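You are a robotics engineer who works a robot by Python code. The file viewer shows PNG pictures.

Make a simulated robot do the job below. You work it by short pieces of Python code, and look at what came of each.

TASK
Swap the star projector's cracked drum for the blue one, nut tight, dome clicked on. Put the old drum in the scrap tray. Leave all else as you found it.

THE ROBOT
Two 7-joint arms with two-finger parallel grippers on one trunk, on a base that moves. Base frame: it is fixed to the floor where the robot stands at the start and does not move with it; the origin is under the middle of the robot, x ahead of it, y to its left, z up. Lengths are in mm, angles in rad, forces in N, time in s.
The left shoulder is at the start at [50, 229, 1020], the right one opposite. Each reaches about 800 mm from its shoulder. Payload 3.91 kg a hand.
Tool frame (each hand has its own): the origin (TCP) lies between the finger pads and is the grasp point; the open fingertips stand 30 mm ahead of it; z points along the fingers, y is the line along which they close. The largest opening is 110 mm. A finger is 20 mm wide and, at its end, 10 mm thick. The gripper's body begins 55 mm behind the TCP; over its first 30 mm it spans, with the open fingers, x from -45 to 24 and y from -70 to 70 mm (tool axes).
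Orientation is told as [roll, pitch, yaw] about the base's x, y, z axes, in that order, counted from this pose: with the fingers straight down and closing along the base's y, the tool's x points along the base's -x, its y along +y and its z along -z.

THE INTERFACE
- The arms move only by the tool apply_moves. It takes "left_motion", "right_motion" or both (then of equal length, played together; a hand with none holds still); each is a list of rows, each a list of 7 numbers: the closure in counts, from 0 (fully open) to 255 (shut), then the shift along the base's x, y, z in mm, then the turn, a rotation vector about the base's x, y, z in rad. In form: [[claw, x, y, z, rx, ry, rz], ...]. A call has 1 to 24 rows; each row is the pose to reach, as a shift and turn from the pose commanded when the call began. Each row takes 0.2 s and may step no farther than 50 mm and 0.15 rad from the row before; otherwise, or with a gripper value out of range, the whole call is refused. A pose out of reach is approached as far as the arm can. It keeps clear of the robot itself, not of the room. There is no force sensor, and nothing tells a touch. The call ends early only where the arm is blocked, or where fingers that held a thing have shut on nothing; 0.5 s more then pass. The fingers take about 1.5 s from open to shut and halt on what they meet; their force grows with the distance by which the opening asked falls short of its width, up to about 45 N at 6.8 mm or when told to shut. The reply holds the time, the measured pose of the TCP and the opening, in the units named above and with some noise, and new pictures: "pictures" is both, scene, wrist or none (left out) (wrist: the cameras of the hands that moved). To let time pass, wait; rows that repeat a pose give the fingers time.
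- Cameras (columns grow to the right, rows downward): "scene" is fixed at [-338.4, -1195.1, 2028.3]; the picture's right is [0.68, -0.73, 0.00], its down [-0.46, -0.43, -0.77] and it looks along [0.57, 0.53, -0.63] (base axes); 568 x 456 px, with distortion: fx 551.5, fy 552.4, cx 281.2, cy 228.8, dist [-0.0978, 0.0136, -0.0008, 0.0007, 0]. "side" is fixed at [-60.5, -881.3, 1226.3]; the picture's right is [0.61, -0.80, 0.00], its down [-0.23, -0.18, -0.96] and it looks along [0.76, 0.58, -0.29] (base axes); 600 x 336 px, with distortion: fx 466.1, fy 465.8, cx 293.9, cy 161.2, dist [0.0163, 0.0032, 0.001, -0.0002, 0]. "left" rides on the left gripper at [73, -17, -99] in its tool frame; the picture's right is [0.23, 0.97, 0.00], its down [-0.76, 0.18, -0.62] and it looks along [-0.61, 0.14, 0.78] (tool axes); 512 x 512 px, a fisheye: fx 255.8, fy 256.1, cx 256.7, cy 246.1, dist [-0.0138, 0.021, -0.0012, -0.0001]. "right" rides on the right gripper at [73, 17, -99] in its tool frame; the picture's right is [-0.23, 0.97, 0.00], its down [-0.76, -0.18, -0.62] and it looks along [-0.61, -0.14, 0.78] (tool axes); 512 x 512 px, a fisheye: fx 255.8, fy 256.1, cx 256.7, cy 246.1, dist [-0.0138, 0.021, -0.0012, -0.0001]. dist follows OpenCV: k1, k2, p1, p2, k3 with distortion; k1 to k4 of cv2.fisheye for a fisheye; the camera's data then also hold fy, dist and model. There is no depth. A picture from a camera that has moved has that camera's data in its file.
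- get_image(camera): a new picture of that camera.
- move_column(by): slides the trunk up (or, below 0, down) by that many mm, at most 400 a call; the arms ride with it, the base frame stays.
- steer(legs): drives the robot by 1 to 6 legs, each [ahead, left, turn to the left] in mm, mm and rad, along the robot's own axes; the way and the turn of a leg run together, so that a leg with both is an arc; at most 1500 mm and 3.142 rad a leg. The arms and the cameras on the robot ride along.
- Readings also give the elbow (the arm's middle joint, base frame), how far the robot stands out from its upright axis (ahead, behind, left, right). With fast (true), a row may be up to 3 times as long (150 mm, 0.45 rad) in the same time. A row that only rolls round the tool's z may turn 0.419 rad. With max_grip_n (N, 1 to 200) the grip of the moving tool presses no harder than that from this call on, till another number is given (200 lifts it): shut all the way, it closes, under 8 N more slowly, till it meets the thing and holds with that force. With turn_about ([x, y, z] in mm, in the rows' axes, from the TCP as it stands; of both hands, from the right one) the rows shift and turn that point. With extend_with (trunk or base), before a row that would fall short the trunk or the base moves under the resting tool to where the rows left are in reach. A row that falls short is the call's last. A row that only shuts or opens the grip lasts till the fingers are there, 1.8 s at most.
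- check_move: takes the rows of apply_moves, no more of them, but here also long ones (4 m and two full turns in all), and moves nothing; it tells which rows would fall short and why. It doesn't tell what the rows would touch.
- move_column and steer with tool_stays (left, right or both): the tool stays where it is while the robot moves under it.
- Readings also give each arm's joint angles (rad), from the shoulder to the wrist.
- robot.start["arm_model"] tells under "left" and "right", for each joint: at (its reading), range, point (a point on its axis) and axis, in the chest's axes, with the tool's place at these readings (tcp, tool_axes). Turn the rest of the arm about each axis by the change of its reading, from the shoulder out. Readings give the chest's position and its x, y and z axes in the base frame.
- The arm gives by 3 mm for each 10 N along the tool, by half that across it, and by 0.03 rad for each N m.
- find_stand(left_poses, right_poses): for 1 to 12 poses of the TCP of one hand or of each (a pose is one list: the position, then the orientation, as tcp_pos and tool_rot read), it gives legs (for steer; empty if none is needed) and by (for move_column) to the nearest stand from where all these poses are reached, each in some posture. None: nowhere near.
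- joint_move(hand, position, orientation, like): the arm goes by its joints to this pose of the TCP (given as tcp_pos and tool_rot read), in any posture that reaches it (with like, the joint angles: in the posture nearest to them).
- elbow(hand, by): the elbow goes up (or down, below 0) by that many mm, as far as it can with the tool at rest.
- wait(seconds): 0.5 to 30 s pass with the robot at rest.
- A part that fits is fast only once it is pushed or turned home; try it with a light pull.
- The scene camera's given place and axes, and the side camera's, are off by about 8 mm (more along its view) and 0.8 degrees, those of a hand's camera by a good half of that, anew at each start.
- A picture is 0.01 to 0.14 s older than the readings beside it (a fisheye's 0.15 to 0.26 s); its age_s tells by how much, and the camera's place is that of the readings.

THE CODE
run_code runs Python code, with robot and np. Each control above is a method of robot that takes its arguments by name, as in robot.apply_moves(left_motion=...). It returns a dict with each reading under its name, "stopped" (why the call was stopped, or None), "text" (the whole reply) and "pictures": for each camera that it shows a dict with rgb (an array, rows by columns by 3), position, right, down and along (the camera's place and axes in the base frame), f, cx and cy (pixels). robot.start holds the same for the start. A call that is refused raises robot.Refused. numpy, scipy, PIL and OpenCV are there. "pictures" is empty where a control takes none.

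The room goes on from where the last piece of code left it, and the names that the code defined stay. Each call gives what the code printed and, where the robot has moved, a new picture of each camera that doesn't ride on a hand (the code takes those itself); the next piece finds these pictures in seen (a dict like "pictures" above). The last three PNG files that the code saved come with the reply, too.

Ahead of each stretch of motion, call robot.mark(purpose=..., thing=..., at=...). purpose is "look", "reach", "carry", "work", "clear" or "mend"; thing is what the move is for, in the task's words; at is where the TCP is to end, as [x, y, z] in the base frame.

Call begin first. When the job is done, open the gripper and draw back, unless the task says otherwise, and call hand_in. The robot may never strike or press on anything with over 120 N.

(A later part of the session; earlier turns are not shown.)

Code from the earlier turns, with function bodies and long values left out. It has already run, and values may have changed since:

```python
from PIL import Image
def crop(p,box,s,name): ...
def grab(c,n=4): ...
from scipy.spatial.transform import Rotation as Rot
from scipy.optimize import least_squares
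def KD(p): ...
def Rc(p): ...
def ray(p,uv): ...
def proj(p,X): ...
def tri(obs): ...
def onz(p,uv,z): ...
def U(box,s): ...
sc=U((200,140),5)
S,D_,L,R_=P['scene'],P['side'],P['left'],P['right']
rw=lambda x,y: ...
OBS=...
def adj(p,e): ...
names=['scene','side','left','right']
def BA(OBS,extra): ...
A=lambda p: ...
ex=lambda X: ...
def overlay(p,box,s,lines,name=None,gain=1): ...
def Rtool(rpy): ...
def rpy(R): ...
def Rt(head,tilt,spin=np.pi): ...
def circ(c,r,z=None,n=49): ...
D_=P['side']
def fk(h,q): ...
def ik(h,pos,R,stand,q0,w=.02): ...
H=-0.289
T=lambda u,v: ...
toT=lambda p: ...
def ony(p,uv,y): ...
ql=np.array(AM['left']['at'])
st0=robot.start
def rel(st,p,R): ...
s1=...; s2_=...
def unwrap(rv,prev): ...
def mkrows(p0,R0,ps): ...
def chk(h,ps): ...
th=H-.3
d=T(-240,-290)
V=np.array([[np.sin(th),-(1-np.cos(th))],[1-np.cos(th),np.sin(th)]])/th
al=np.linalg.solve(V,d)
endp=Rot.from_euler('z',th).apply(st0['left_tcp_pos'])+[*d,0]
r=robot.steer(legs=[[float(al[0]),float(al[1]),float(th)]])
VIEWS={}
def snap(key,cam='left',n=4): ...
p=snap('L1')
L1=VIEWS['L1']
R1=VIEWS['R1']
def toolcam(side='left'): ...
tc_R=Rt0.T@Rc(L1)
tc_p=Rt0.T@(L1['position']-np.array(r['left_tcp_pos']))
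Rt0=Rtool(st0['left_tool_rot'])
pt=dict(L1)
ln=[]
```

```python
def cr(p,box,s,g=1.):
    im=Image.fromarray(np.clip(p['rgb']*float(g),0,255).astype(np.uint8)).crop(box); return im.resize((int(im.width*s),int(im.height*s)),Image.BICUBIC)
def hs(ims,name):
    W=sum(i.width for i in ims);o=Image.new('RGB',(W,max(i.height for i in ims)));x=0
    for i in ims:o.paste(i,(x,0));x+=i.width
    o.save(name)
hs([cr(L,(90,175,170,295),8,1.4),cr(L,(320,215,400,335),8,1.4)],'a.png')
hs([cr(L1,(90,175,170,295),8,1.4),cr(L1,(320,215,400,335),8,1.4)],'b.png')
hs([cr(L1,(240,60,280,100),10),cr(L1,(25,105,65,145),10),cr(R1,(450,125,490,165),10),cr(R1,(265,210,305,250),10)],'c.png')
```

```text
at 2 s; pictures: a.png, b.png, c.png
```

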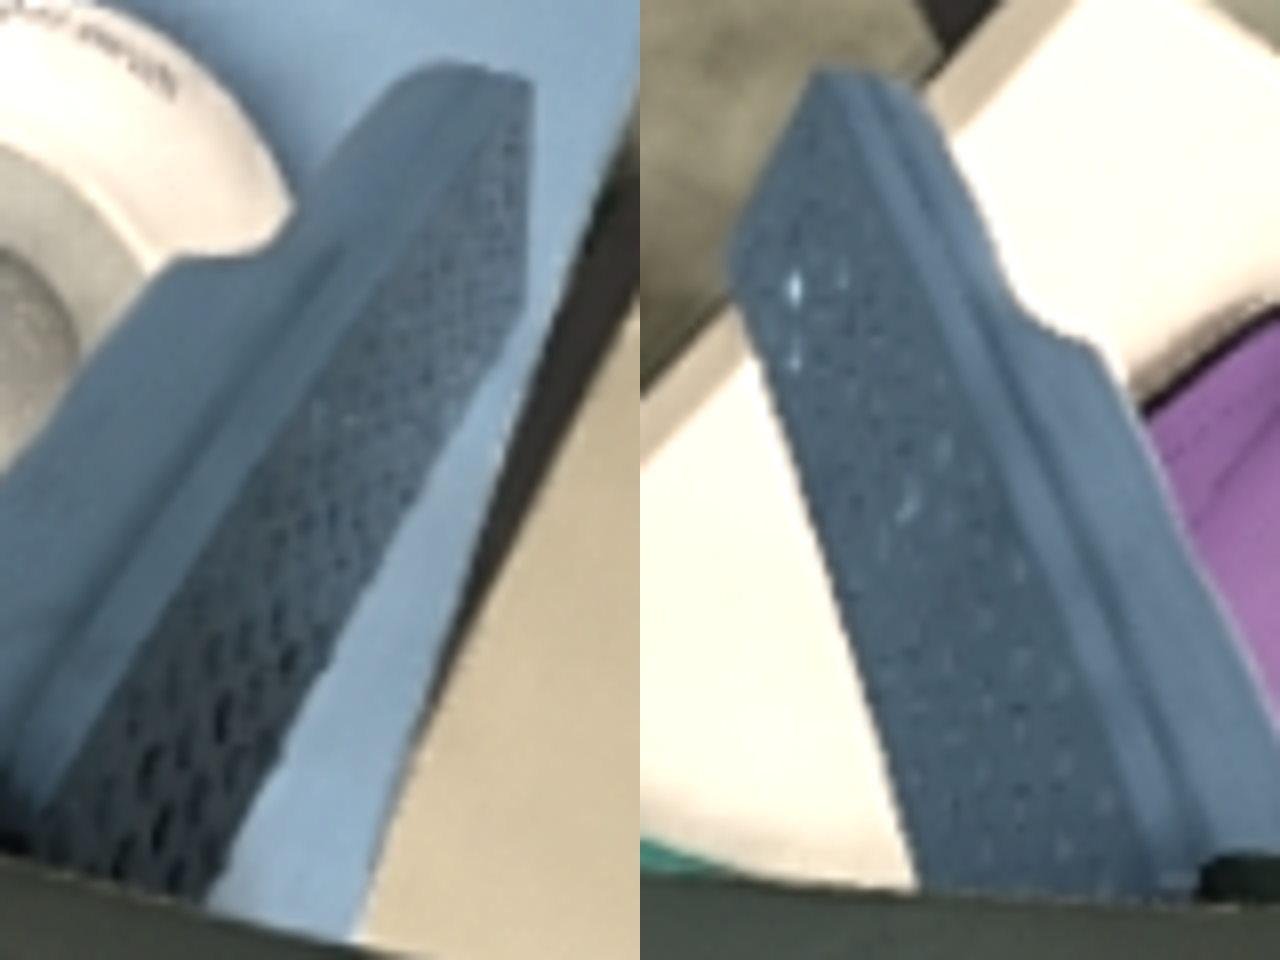

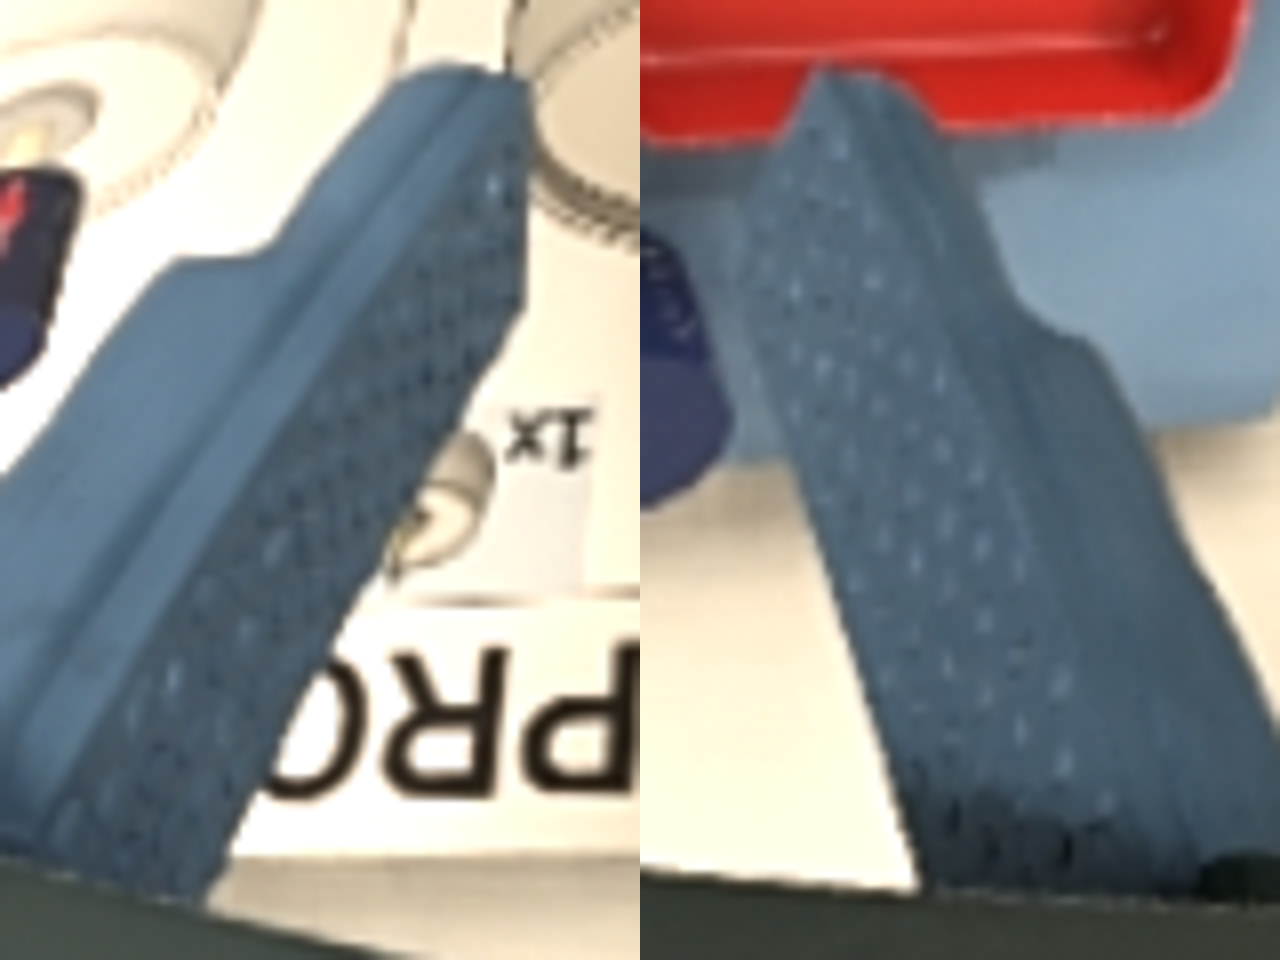

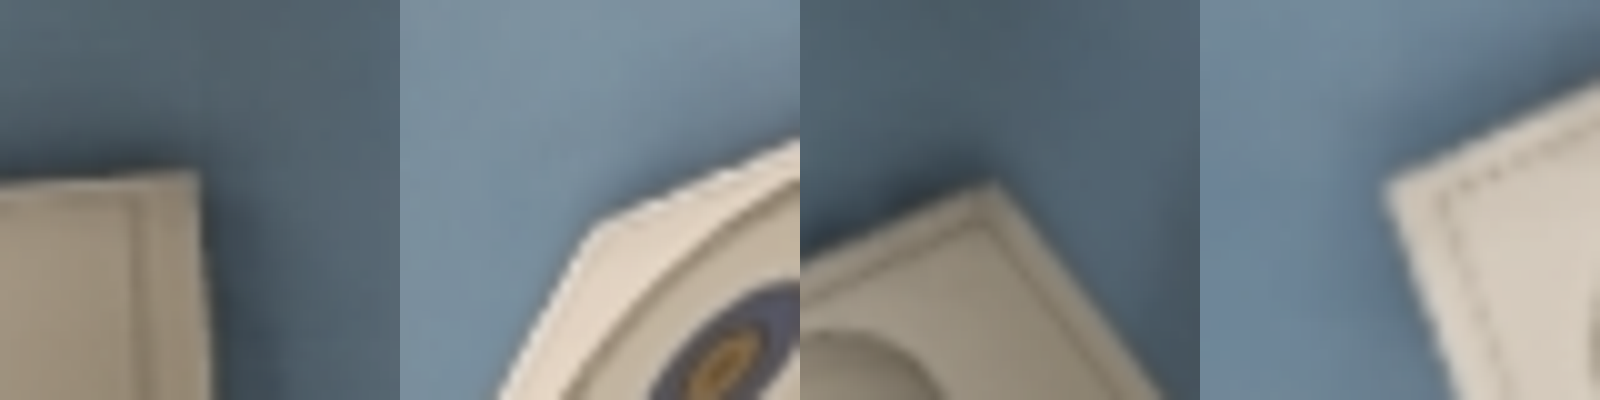

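```python
fa=U((90,175),8); fb=lambda x,y:U((320,215),8)(x-640,y)
FING=[((1,-1),fa(533,78)),((-1,-1),fa(526,306)),((1,1),fb(817,66)),((-1,1),fb(723,266))]
FEDGE=[((1,-1),fa(40,820)),((-1,-1),fa(207,895)),((1,1),fb(1150,880)),((-1,1),fb(918,885))]
tc_p=np.array([73,-17,-99.]); tc_R=np.array([[.2265,.974,0],[-.7615,.177,-.6235],[-.6073,.1412,.7818]]).T
u_,s_,vt_=np.linalg.svd(tc_R); tc_R=u_@vt_
pt=dict(L1);pt['position']=tc_p;pt['right'],pt['down'],pt['along']=tc_R.T
la=U((330,5),8); lb=U((250,140),7)
OBS['knob'].append((L1,la(910,481)))
OBS['cBL']+=[(L1,U((240,60),10)(198,172)),(R1,U((450,125),10)(195,181))]
OBS['cBR']+=[(L1,U((25,105),10)(196,226)),(R1,U((265,210),10)(181,184))]
OBS['cTL'].append((L1,lb(164,972)))
OBS['tf']=[(L1,lb(1045,889)),(S,sc(778,114))]
def BA(OBS,extra,verbose=True):
    keys=list(OBS)
    x0=np.r_[np.zeros(24),np.concatenate([tri(OBS[k])[0] for k in keys]),10,30,[-40]*4]
    def res(x):
        E={n:x[6*i:6*i+6] for i,n in enumerate(names)}; X={k:x[24+3*i:27+3*i] for i,k in enumerate(keys)}
        r=[]
        for n in names:
            s=1 if n in('scene','side') else .6
            r+=list(E[n][:3]/(.011*s))+list(E[n][3:]/(np.array([6,6,9])*s))
        for k in keys:
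            for p,uv in OBS[k]: r+=list((proj(adj(p,E[p['name']]),X[k])[0]-uv)/.5)
        w,zt=x[-6:-4]; q=adj(pt,E['left'])
        for (a,b),uv in FING: r+=list((proj(q,[a*w,b*55,zt])[0]-uv)/.5)
        for ((a,b),uv),z in zip(FEDGE,x[-4:]): r+=list((proj(q,[a*w,b*55,z])[0]-uv)/.7)
        r+=[(w-10)/.5,(zt-30)/1]
        return np.r_[r,extra(X)]
    s=least_squares(res,x0,loss='soft_l1',f_scale=2,x_scale='jac'); x=s.x
    E={n:x[6*i:6*i+6] for i,n in enumerate(names)}; X={k:x[24+3*i:27+3*i] for i,k in enumerate(keys)}
    for n in names: print(n,E[n])
    print('fing',x[-6:],s.fun[-len(extra(X))-18:-len(extra(X))])
    for k in keys: print(k,X[k].round(1),[np.round(np.linalg.norm(proj(adj(p,E[p['name']]),X[k])[0]-uv),1).item() for p,uv in OBS[k]])
    return E,X
ex0=ex
ex=lambda X:ex0(X)+[(X['tf'][2]-X['tc'][2])/1]
E,X=BA(OBS,ex)
print(A(pt)['position'])
bd=onz(A(L1),lb(477,906),X['tc'][2]+55);print(bd,toT(bd))
for uv in [(505,165),(1095,178),(1000,628),(478,655)]: print(toT(onz(A(L1),lb(*uv),859)))
```

```text
scene [-0.016  0.004  0.006  4.214  1.47  -3.907]
side [ 0.004 -0.002 -0.002  1.934  2.434 -1.081]
left [-0.004  0.001 -0.008  4.475 -5.247  1.997]
right [ 0.    -0.006  0.001 -1.694 -1.627  4.637]
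fing [  9.6    29.38  -42.23  -29.613 -43.021 -30.125] [-0.062  0.064  0.322  0.429  0.768  0.281 -0.201 -1.316 -0.194 -0.111
  0.19   0.092  0.118 -0.041 -0.942  0.234 -0.799 -0.62 ]
knob [ 744.7 -170.2  979.9] [0.4, 0.7, 0.9, 0.1]
nut [ 745.  -170.1  934.7] [0.2, 0.1, 0.1]
tc [596.    9.8 815.7] [1.2, 0.3, 0.7, 1.1]
cBL [ 722.9 -368.   822.3] [0.1, 0.3, 0.3, 0.4, 0.2, 0.3]
cBR [ 603.8 -772.   822.8] [0.2, 0.1, 0.4, 0.6, 0.7]
cTL [ 869.6 -409.8 1081.8] [0.3, 0.4, 0.2]
cTR [ 749.5 -814.  1081.9] [0.1, 0.1]
cF [ 792.6 -825.3  816.8] [0.1, 0.0]
t1 [ 927.7 -170.4  852.3] [0.1, 0.1]
t2 [1050.8 -208.7  852.7] [0.4, 0.3]
leg [630.1 -42.5 -16.8] [0.2, 0.5, 0.3]
wc [626.3 396.1 804.3] [0.9, 0.2, 0.3]
wleg [690.9 426.2   6.5] [0.4, 0.4, 0.8]
tf [1216.6 -169.4  815.7] [0.1, 0.2]
[ 76.796 -13.288 -94.167]
[1088.071 -374.712  870.716] [ 581.011 -228.401]
[ 363.88  -236.275]
[361.783 -82.898]
[497.237 -78.431]
[ 500.232 -233.55 ]
at 2 s; pictures: none, as the robot has not moved
```

```python
def toolpose(p):
    R=Rc(p)@tc_R.T; return np.array(p['position'])-R@tc_p,R
tp,tR=toolpose(L1); print(tp,rpy(tR)); print(toolpose(L)[0],rpy(toolpose(L)[1]))
# state: x,y,z, head, tilt, yaw (total turn about the vertical), opening
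def Rs(s): return Rt(s[3],s[4],s[5]-s[3])
cnt=lambda w:float(np.clip(round(255*(1-w/110)),0,255))
CMD=np.r_[tp,H-1.1,0,rpy(tR)[2],110.]
from scipy.ndimage import gaussian_filter1d
def plan(wps,v=32,w=.135,blend=12,ease=True,nmin=1):
    W=[CMD.copy()]
    for d in wps:
        s=W[-1].copy()
        for k,val in d.items():
            if k=='p': s[:len(val)]=val
            else: s[dict(x=0,y=1,z=2,head=3,tilt=4,yaw=5,w=6)[k]]=val
        W.append(s)
    D=[W[0][None]]
    for a,b in zip(W,W[1:]):
        ang=sum(np.linalg.norm(Rot.from_matrix(Rs(a+(b-a)*(i+1)/20)@Rs(a+(b-a)*i/20).T).as_rotvec()) for i in range(20))
        c=max(np.linalg.norm(b[:3]-a[:3])/v,ang/w,.05); n=int(np.ceil(c*40))
        D.append(a+(b-a)*np.linspace(0,1,n+1)[1:,None])
    D=np.vstack(D)
    if len(W)>2 and blend:
        sg=blend/v*40; k=min(int(4*sg)+1,len(D)-1)
        Dp=np.vstack([2*D[0]-D[k:0:-1],D,2*D[-1]-D[-2:-k-2:-1]]); D2=gaussian_filter1d(Dp,sg,axis=0,mode='nearest')[k:-k]; D2[0]=D[0];D2[-1]=D[-1];D=D2
    Lr=(len(D)-1)/40; n=nmin
    while True:
        sp=np.array([min(1,.45+.4*i,.35+.35*(n-1-i)) if ease else 1 for i in range(n)],float)
        if sp.sum()>=Lr-1e-6: break
        n+=1
    t=np.cumsum(sp)/sp.sum()*(len(D)-1)
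    return np.array([np.interp(t,np.arange(len(D)),D[:,j]) for j in range(7)]).T
def rows_of(Sx): return mkrows(CMD[:3],Rs(CMD),[(s[:3],Rs(s),cnt(s[6])) for s in Sx])
def check(Sx):
    idx=np.unique(np.linspace(0,len(Sx)-1,min(24,len(Sx))).round().astype(int)); t=robot.check_move(left_motion=rows_of(Sx[idx]))['text']; return t
def run(Sx,docheck=True,**kw):
    global CMD,last
    if docheck:
        t=check(Sx)
        if 'every row' not in t: raise RuntimeError(t)
    for i in range(0,len(Sx),24):
        part=Sx[i:i+24]; last=robot.apply_moves(left_motion=rows_of(part),**kw); CMD=part[-1].copy()
        if last['stopped']: print('STOPPED',last['text']); raise RuntimeError('stopped')
    print(len(Sx),'rows t',last['time_s'],'cmd',CMD,'\n   meas',last['left_tcp_pos'],last['left_tool_rot'],'w',last['left_width'],'q',last['left_joint angles'],'el',last['left_elbow'],'chest',last['chest position'])
    return last
def go(*wps,kw={},**k): return run(plan(wps,**k),**kw)
def grip(w,**kw):
    s=CMD.copy(); s[6]=w; return run(s[None],docheck=False,**kw)
def mark(pu,th,at): robot.mark(purpose=pu,thing=th,at=[float(x) for x in at])
def look(key):
    p=snap(key); a,R=toolpose(p); p['cmd']=CMD.copy(); p['w']=last['left_width']
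    print(key,'tool',a,'err',a-CMD[:3],Rot.from_matrix(R@Rs(CMD).T).as_rotvec()*1000); return p
C=X['knob'][:2].copy()
mark('reach','dome',[*C,1035])
go(dict(p=[*C,1035],w=56))
p=look('L2')
model=lambda C:[(circ(C,r,z),col) for r,z,col in [(14,980,'red'),(12,934.7,'yellow'),(27,922.5,'cyan'),(27,868,'cyan'),(66,876,'lime')]]
overlay(A(p),(140,90,380,330),4.5,model(C),'a.png',1.2)
```

```text
[ 787.687 -399.47  1140.562] [-0.    -0.001 -0.586]
[ 531.65   114.583 1139.708] [ 0.    -0.001 -0.001]
10 rows t 4.9 cmd [ 744.732 -170.189 1035.      -1.389    0.      -0.586   56.   ] 
   meas [746.5, -170.8, 1035.4] [0.0, -0.005, -0.589] w 55.0 q [2.363, 1.058, -1.845, 1.915, -1.068, 1.838, -2.269] el [695.3, 110.3, 1135.8] chest [281.3, -199.8, 1020.4]
L2 tool [ 745.017 -170.691 1034.069] err [ 0.284 -0.502 -0.931] [-2.765 -1.374 -1.783]
at 5 s; pictures: scene, side, a.png
```

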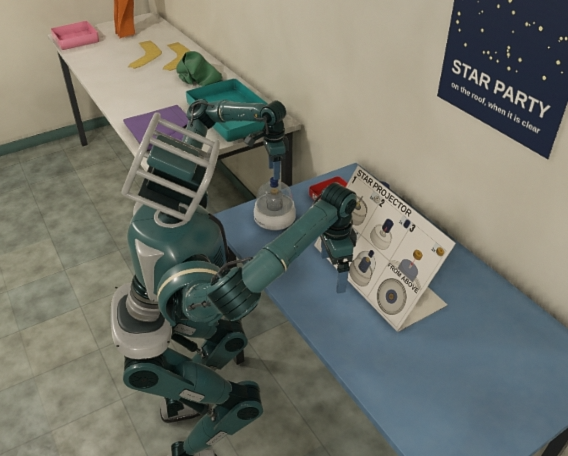

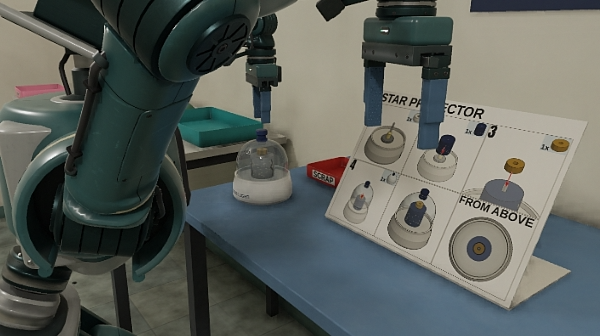

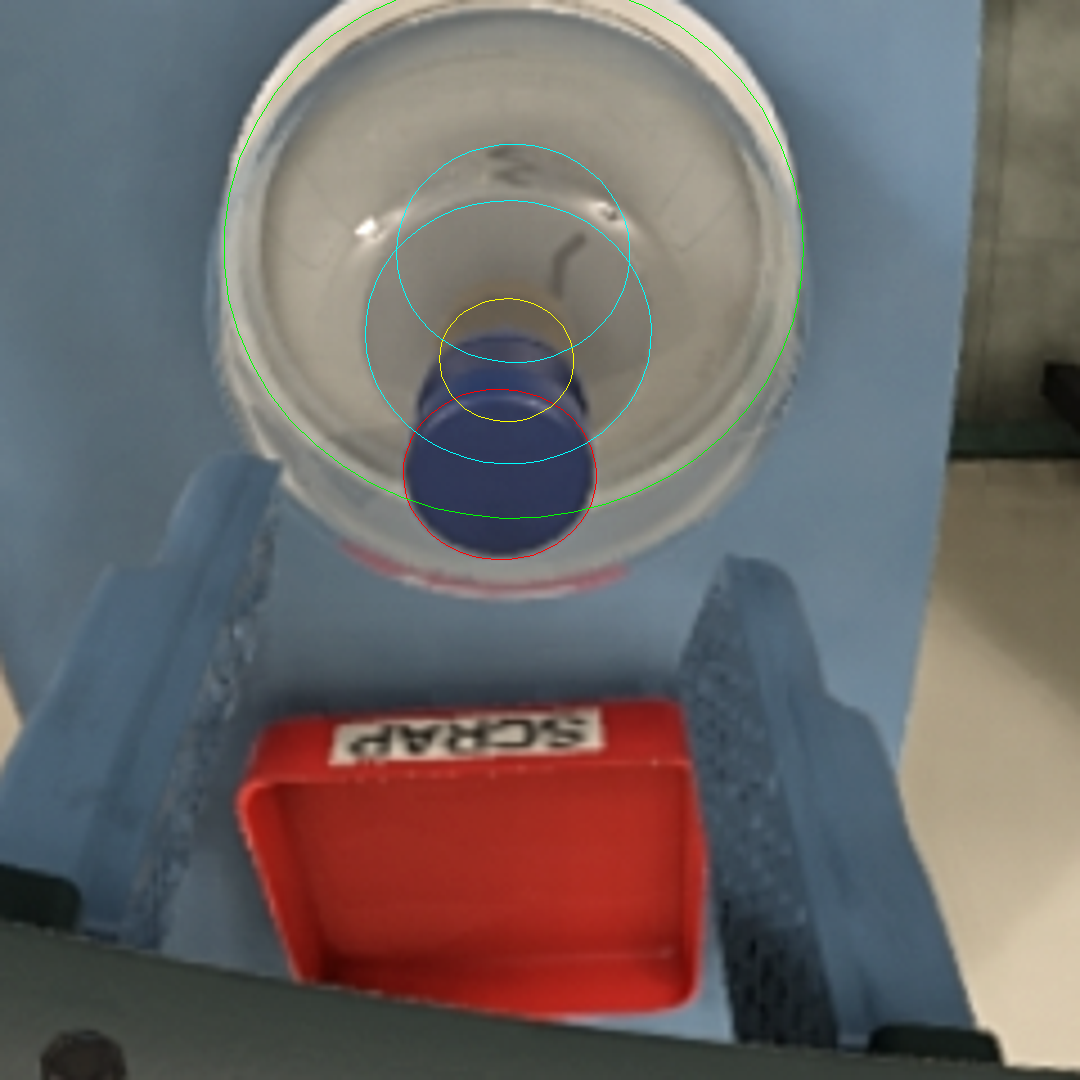

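```python
mark('reach','dome',[*C,989.5])
go(dict(p=[C[0]-.2,C[1]+.3,989.5],w=42),v=25)
p3=look('L3')
grip(0,max_grip_n=40)
p4=look('L4'); s4_=snap('S4','side')
mark('work','dome',[*C,1001])
go(dict(z=1001),v=4)
p5=look('L5'); s5=snap('S5','side')
hs([cr(q,(130,70,390,330),2) for q in (p3,p4,p5)],'a.png')
hs([cr(q,(220,100,310,215),6,1.3) for q in (D_,s4_,s5)],'b.png')
```

```text
4 rows t 6.3 cmd [ 744.532 -169.889  989.5     -1.389    0.      -0.586   42.   ] 
   meas [746.7, -170.7, 989.1] [0.0, 0.001, -0.587] w 41.0 q [2.279, 1.112, -1.868, 2.007, -1.148, 1.754, -2.253] el [700.3, 121.9, 1117.2] chest [281.3, -199.9, 1020.4]
L3 tool [ 744.726 -169.907  988.858] err [ 0.194 -0.018 -0.642] [-1.431  1.129  0.382]
1 rows t 7.1 cmd [ 744.532 -169.889  989.5     -1.389    0.      -0.586    0.   ] 
   meas [746.6, -171.1, 989.2] [0.0, 0.001, -0.587] w 27.3 q [2.281, 1.11, -1.866, 2.007, -1.147, 1.756, -2.251] el [697.8, 120.1, 1114.1] chest [281.3, -199.9, 1020.4]
L4 tool [ 745.324 -170.292  988.677] err [ 0.791 -0.403 -0.823] [-1.495 -0.533 -2.16 ]
5 rows t 8.6 cmd [ 744.532 -169.889 1001.      -1.389    0.      -0.586    0.   ] 
   meas [745.9, -170.0, 1002.2] [-0.002, -0.002, -0.587] w 27.0 q [2.325, 1.1, -1.885, 1.991, -1.119, 1.768, -2.258] el [699.1, 120.8, 1124.0] chest [281.3, -199.9, 1020.5]
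L5 tool [ 744.778 -168.354 1001.661] err [0.246 1.535 0.661] [-2.557  0.092 -1.544]
at 9 s; pictures: scene, side, a.png, b.png
```

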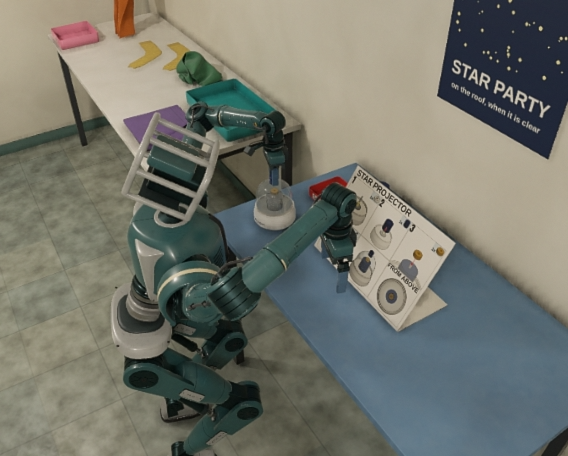

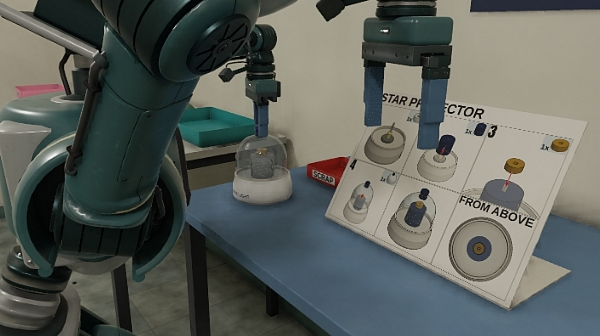

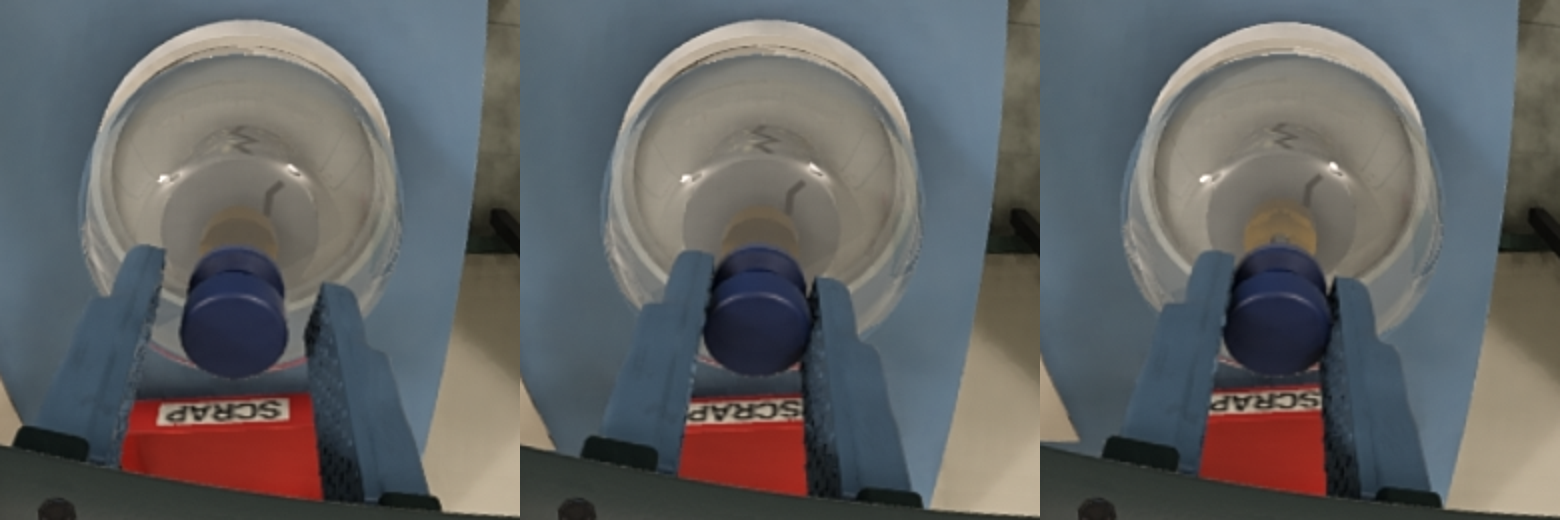

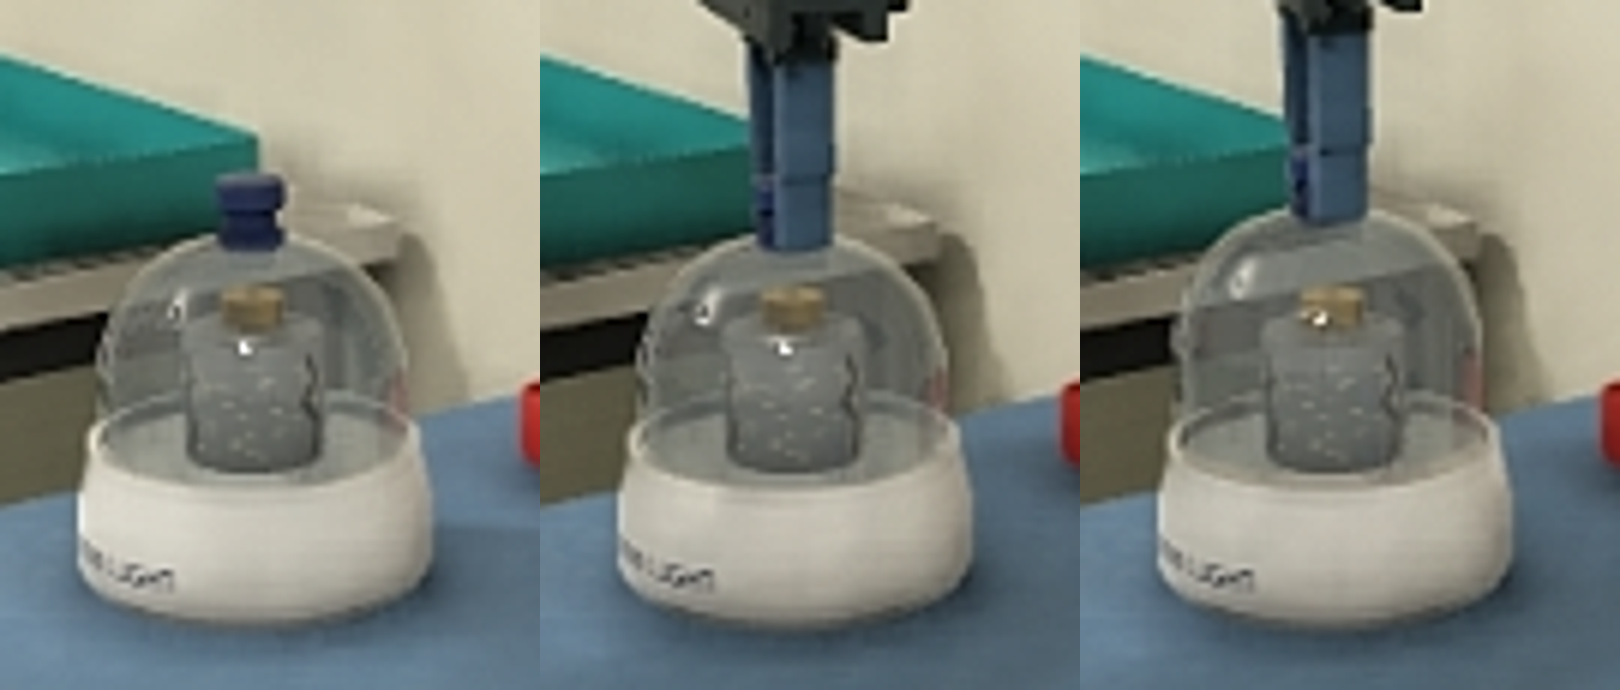

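```python
ln=[(circ(C,66,876),'lime'),(circ(C,62.5,876),'red'),(circ(C,62.5,866),'yellow')]
hs([overlay(A(s5),(228,150,298,200),11,ln,None,1.3),cr(s5,(228,150,298,200),11,1.3)],'a.png')
overlay(A(L1),(330,5,470,120),8,ln,'b.png',1.2)
overlay(A(p5),(160,70,350,260),6,ln,'c.png',1.2)
```

```text
at 9 s; pictures: a.png, b.png, c.png
```

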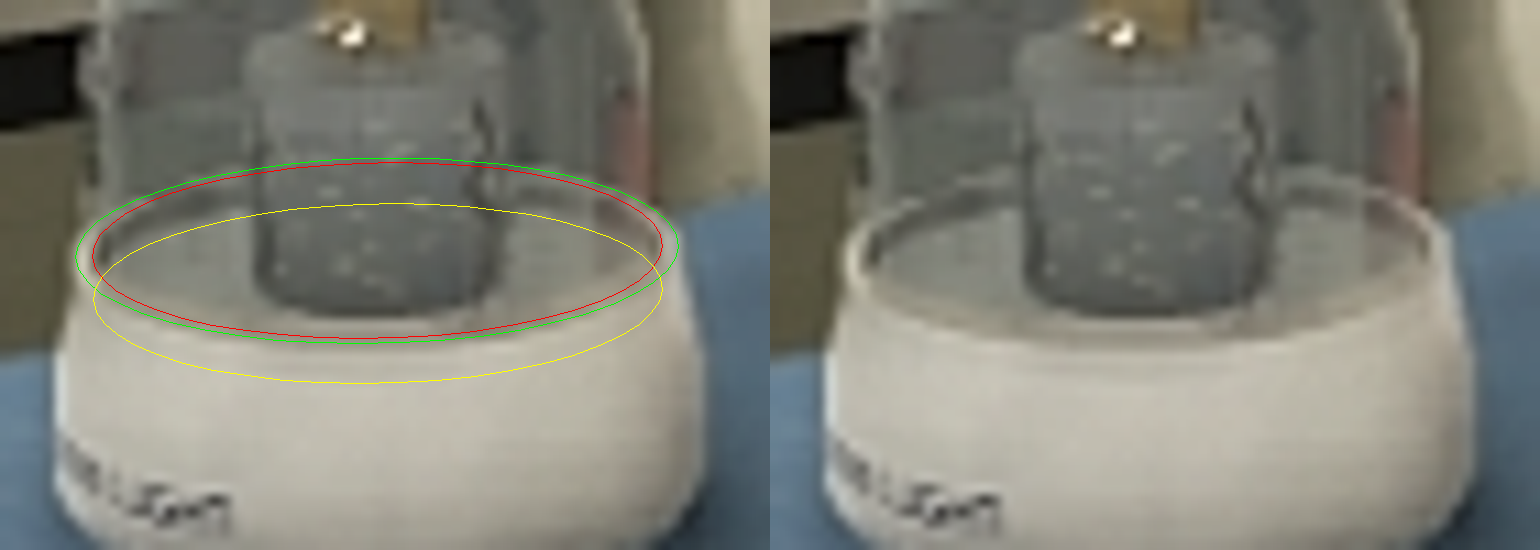

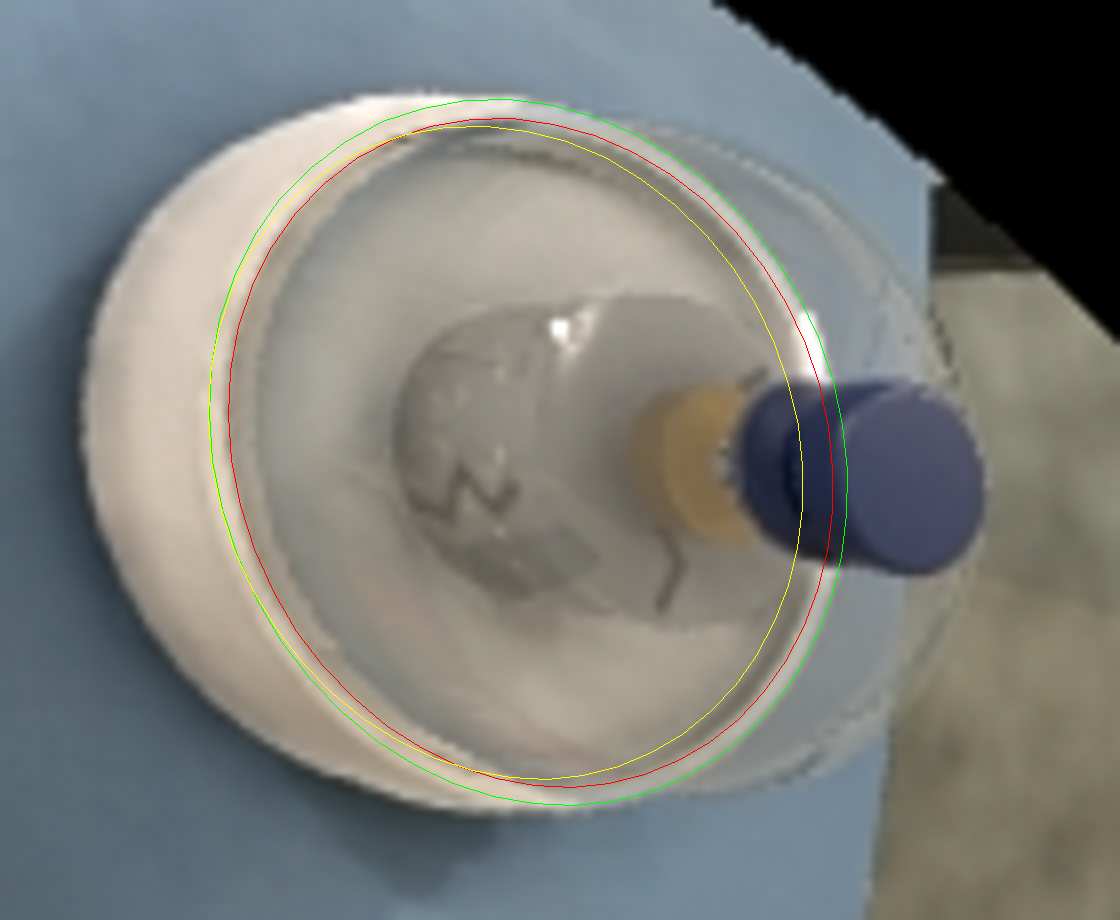

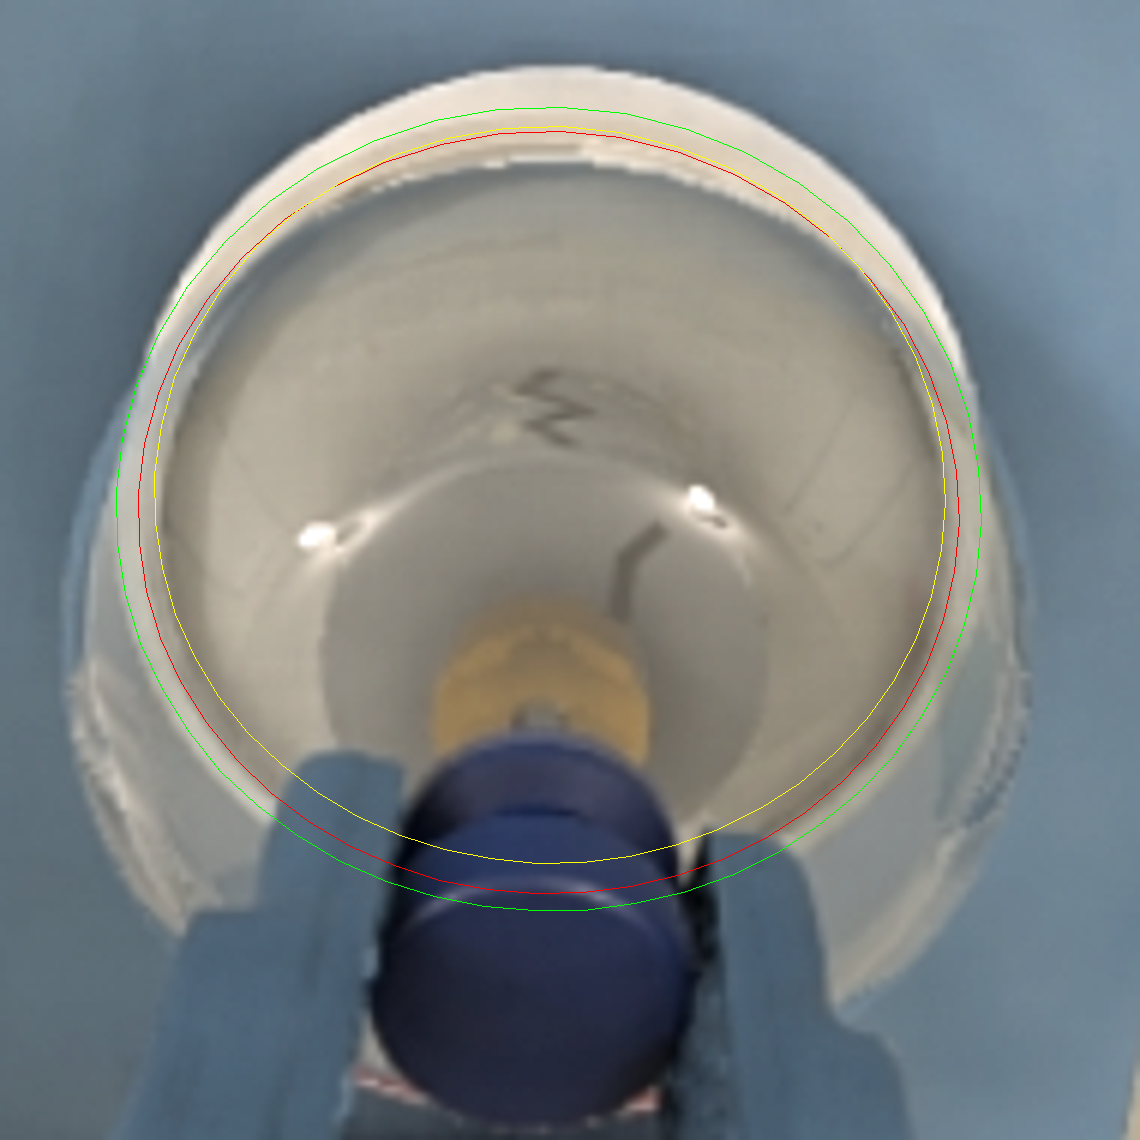

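```python
DP=T(105,-290)
mark('carry','dome',[*DP,939.5])
go(dict(z=1078),dict(p=[*(C+(DP-C)*.55),1078]),dict(p=[*DP,1025]),dict(z=939.5),v=30,blend=8)
p6=look('L6'); s6=snap('S6','side')
overlay(A(s6),(220,120,330,260),7,[(circ(DP,61,816),'red')],'a.png',1.3)
overlay(A(p6),(100,40,460,330),3,[(circ(DP,61,816),'red')],'b.png',1.2)
```

```text
14 rows t 11.8 cmd [ 614.246 -298.096  939.5     -1.389    0.      -0.586    0.   ] 
   meas [613.5, -297.3, 940.4] [-0.002, -0.002, -0.587] w 27.0 q [2.241, 0.609, -1.883, 2.145, -1.059, 1.374, -1.745] el [716.2, -18.8, 1178.7] chest [281.3, -199.8, 1020.1]
L6 tool [ 612.323 -298.028  939.986] err [-1.923  0.068  0.486] [-1.808 -0.546 -2.24 ]
at 12 s; pictures: scene, side, a.png, b.png
```

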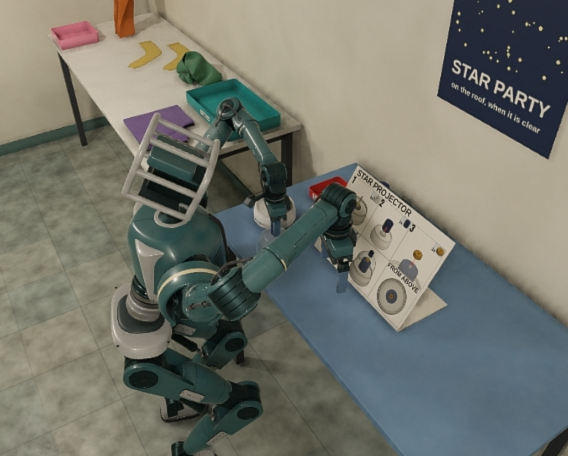

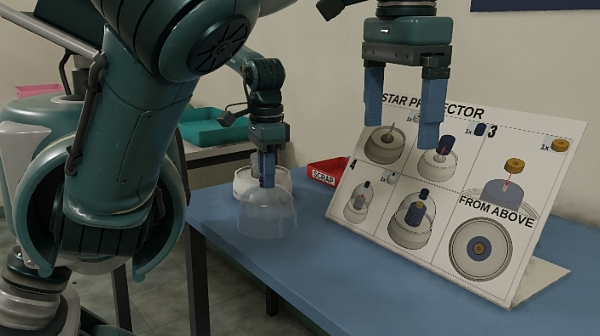

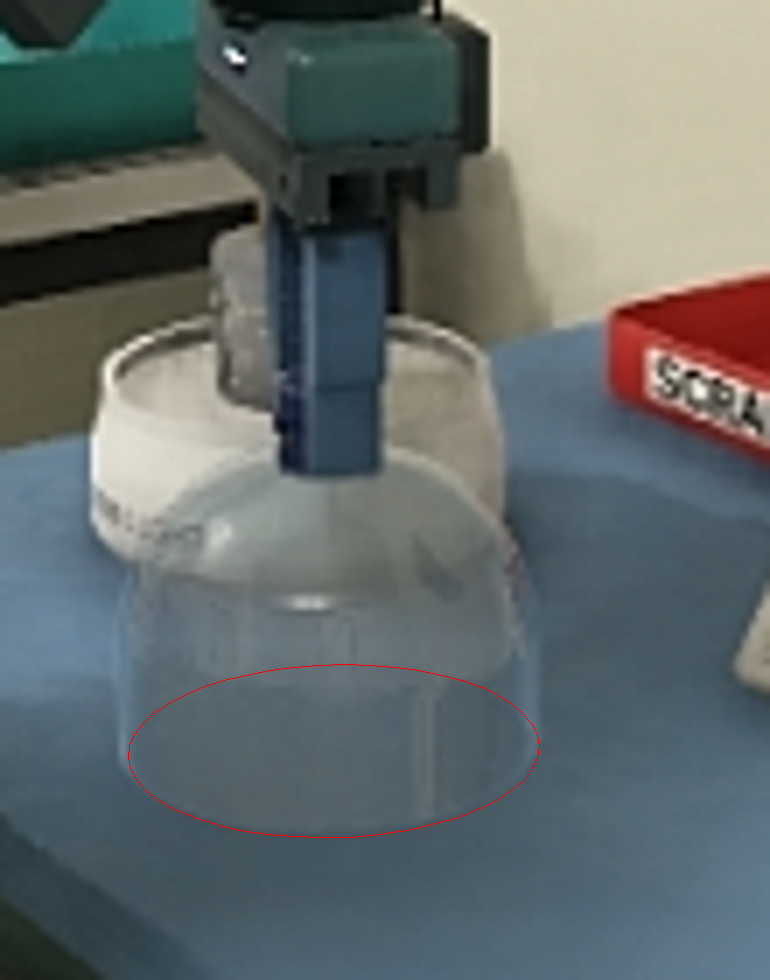

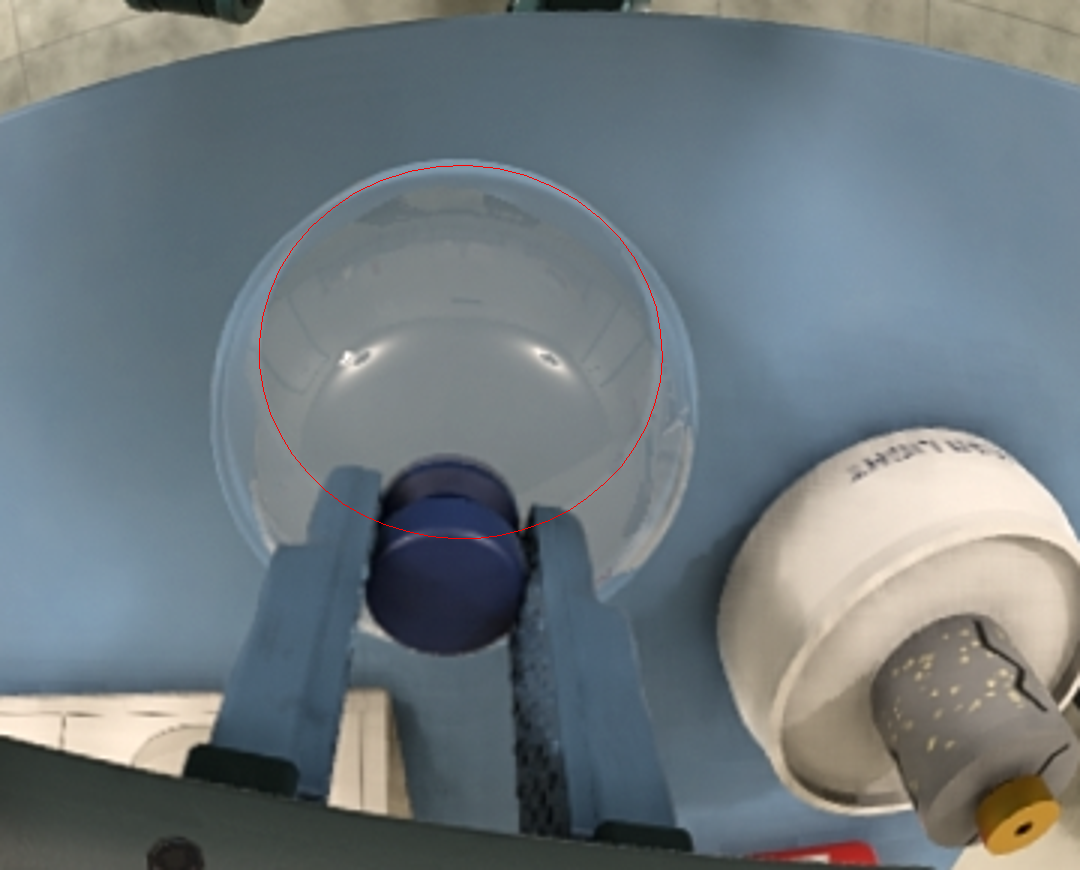

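```python
DOME_PARK=CMD.copy()
mark('clear','dome',[*DP,985])
grip(42)
p7=look('L7')
mark('reach','nut',[*C,954.5])
go(dict(z=990),dict(p=[*C,990],yaw=-1.2),dict(z=954.5),v=28,blend=7)
p8=look('L8'); s8=snap('S8','side')
nutm=lambda C,dz=0:[(circ(C,12,934.7+dz),'red'),(circ(C,12,922.7+dz),'yellow'),(circ(C,27,922.7),'cyan'),(circ(C,62.5,876),'lime')]
hs([cr(p6,(190,170,310,290),5),cr(p7,(190,170,310,290),5),overlay(A(p6),(380,220,480,340),5,nutm(C))],'a.png')
overlay(A(p8),(150,70,360,290),5,nutm(C),'b.png',1.1)
overlay(A(s8),(235,125,290,190),12,[],'c.png',1.3)
```

```text
1 rows t 12.6 cmd [ 614.246 -298.096  939.5     -1.389    0.      -0.586   42.   ] 
   meas [613.5, -297.3, 940.4] [-0.002, -0.002, -0.587] w 41.7 q [2.241, 0.609, -1.883, 2.145, -1.059, 1.374, -1.745] el [716.2, -18.8, 1178.7] chest [281.3, -199.9, 1020.1]
L7 tool [ 612.31  -298.021  940.075] err [-1.936  0.075  0.575] [-1.745 -0.41  -2.225]
12 rows t 15.3 cmd [ 744.732 -170.189  954.5     -1.389    0.      -1.2     42.   ] 
   meas [745.2, -169.5, 955.5] [0.0, -0.006, -1.203] w 41.7 q [2.208, 1.145, -1.88, 2.066, -1.216, 1.689, -2.854] el [703.6, 124.7, 1103.1] chest [281.3, -199.9, 1020.8]
L8 tool [ 744.623 -170.162  955.732] err [-0.109  0.027  1.232] [-1.845 -2.766 -2.369]
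at 15 s; pictures: scene, side, a.png, b.png, c.png
```

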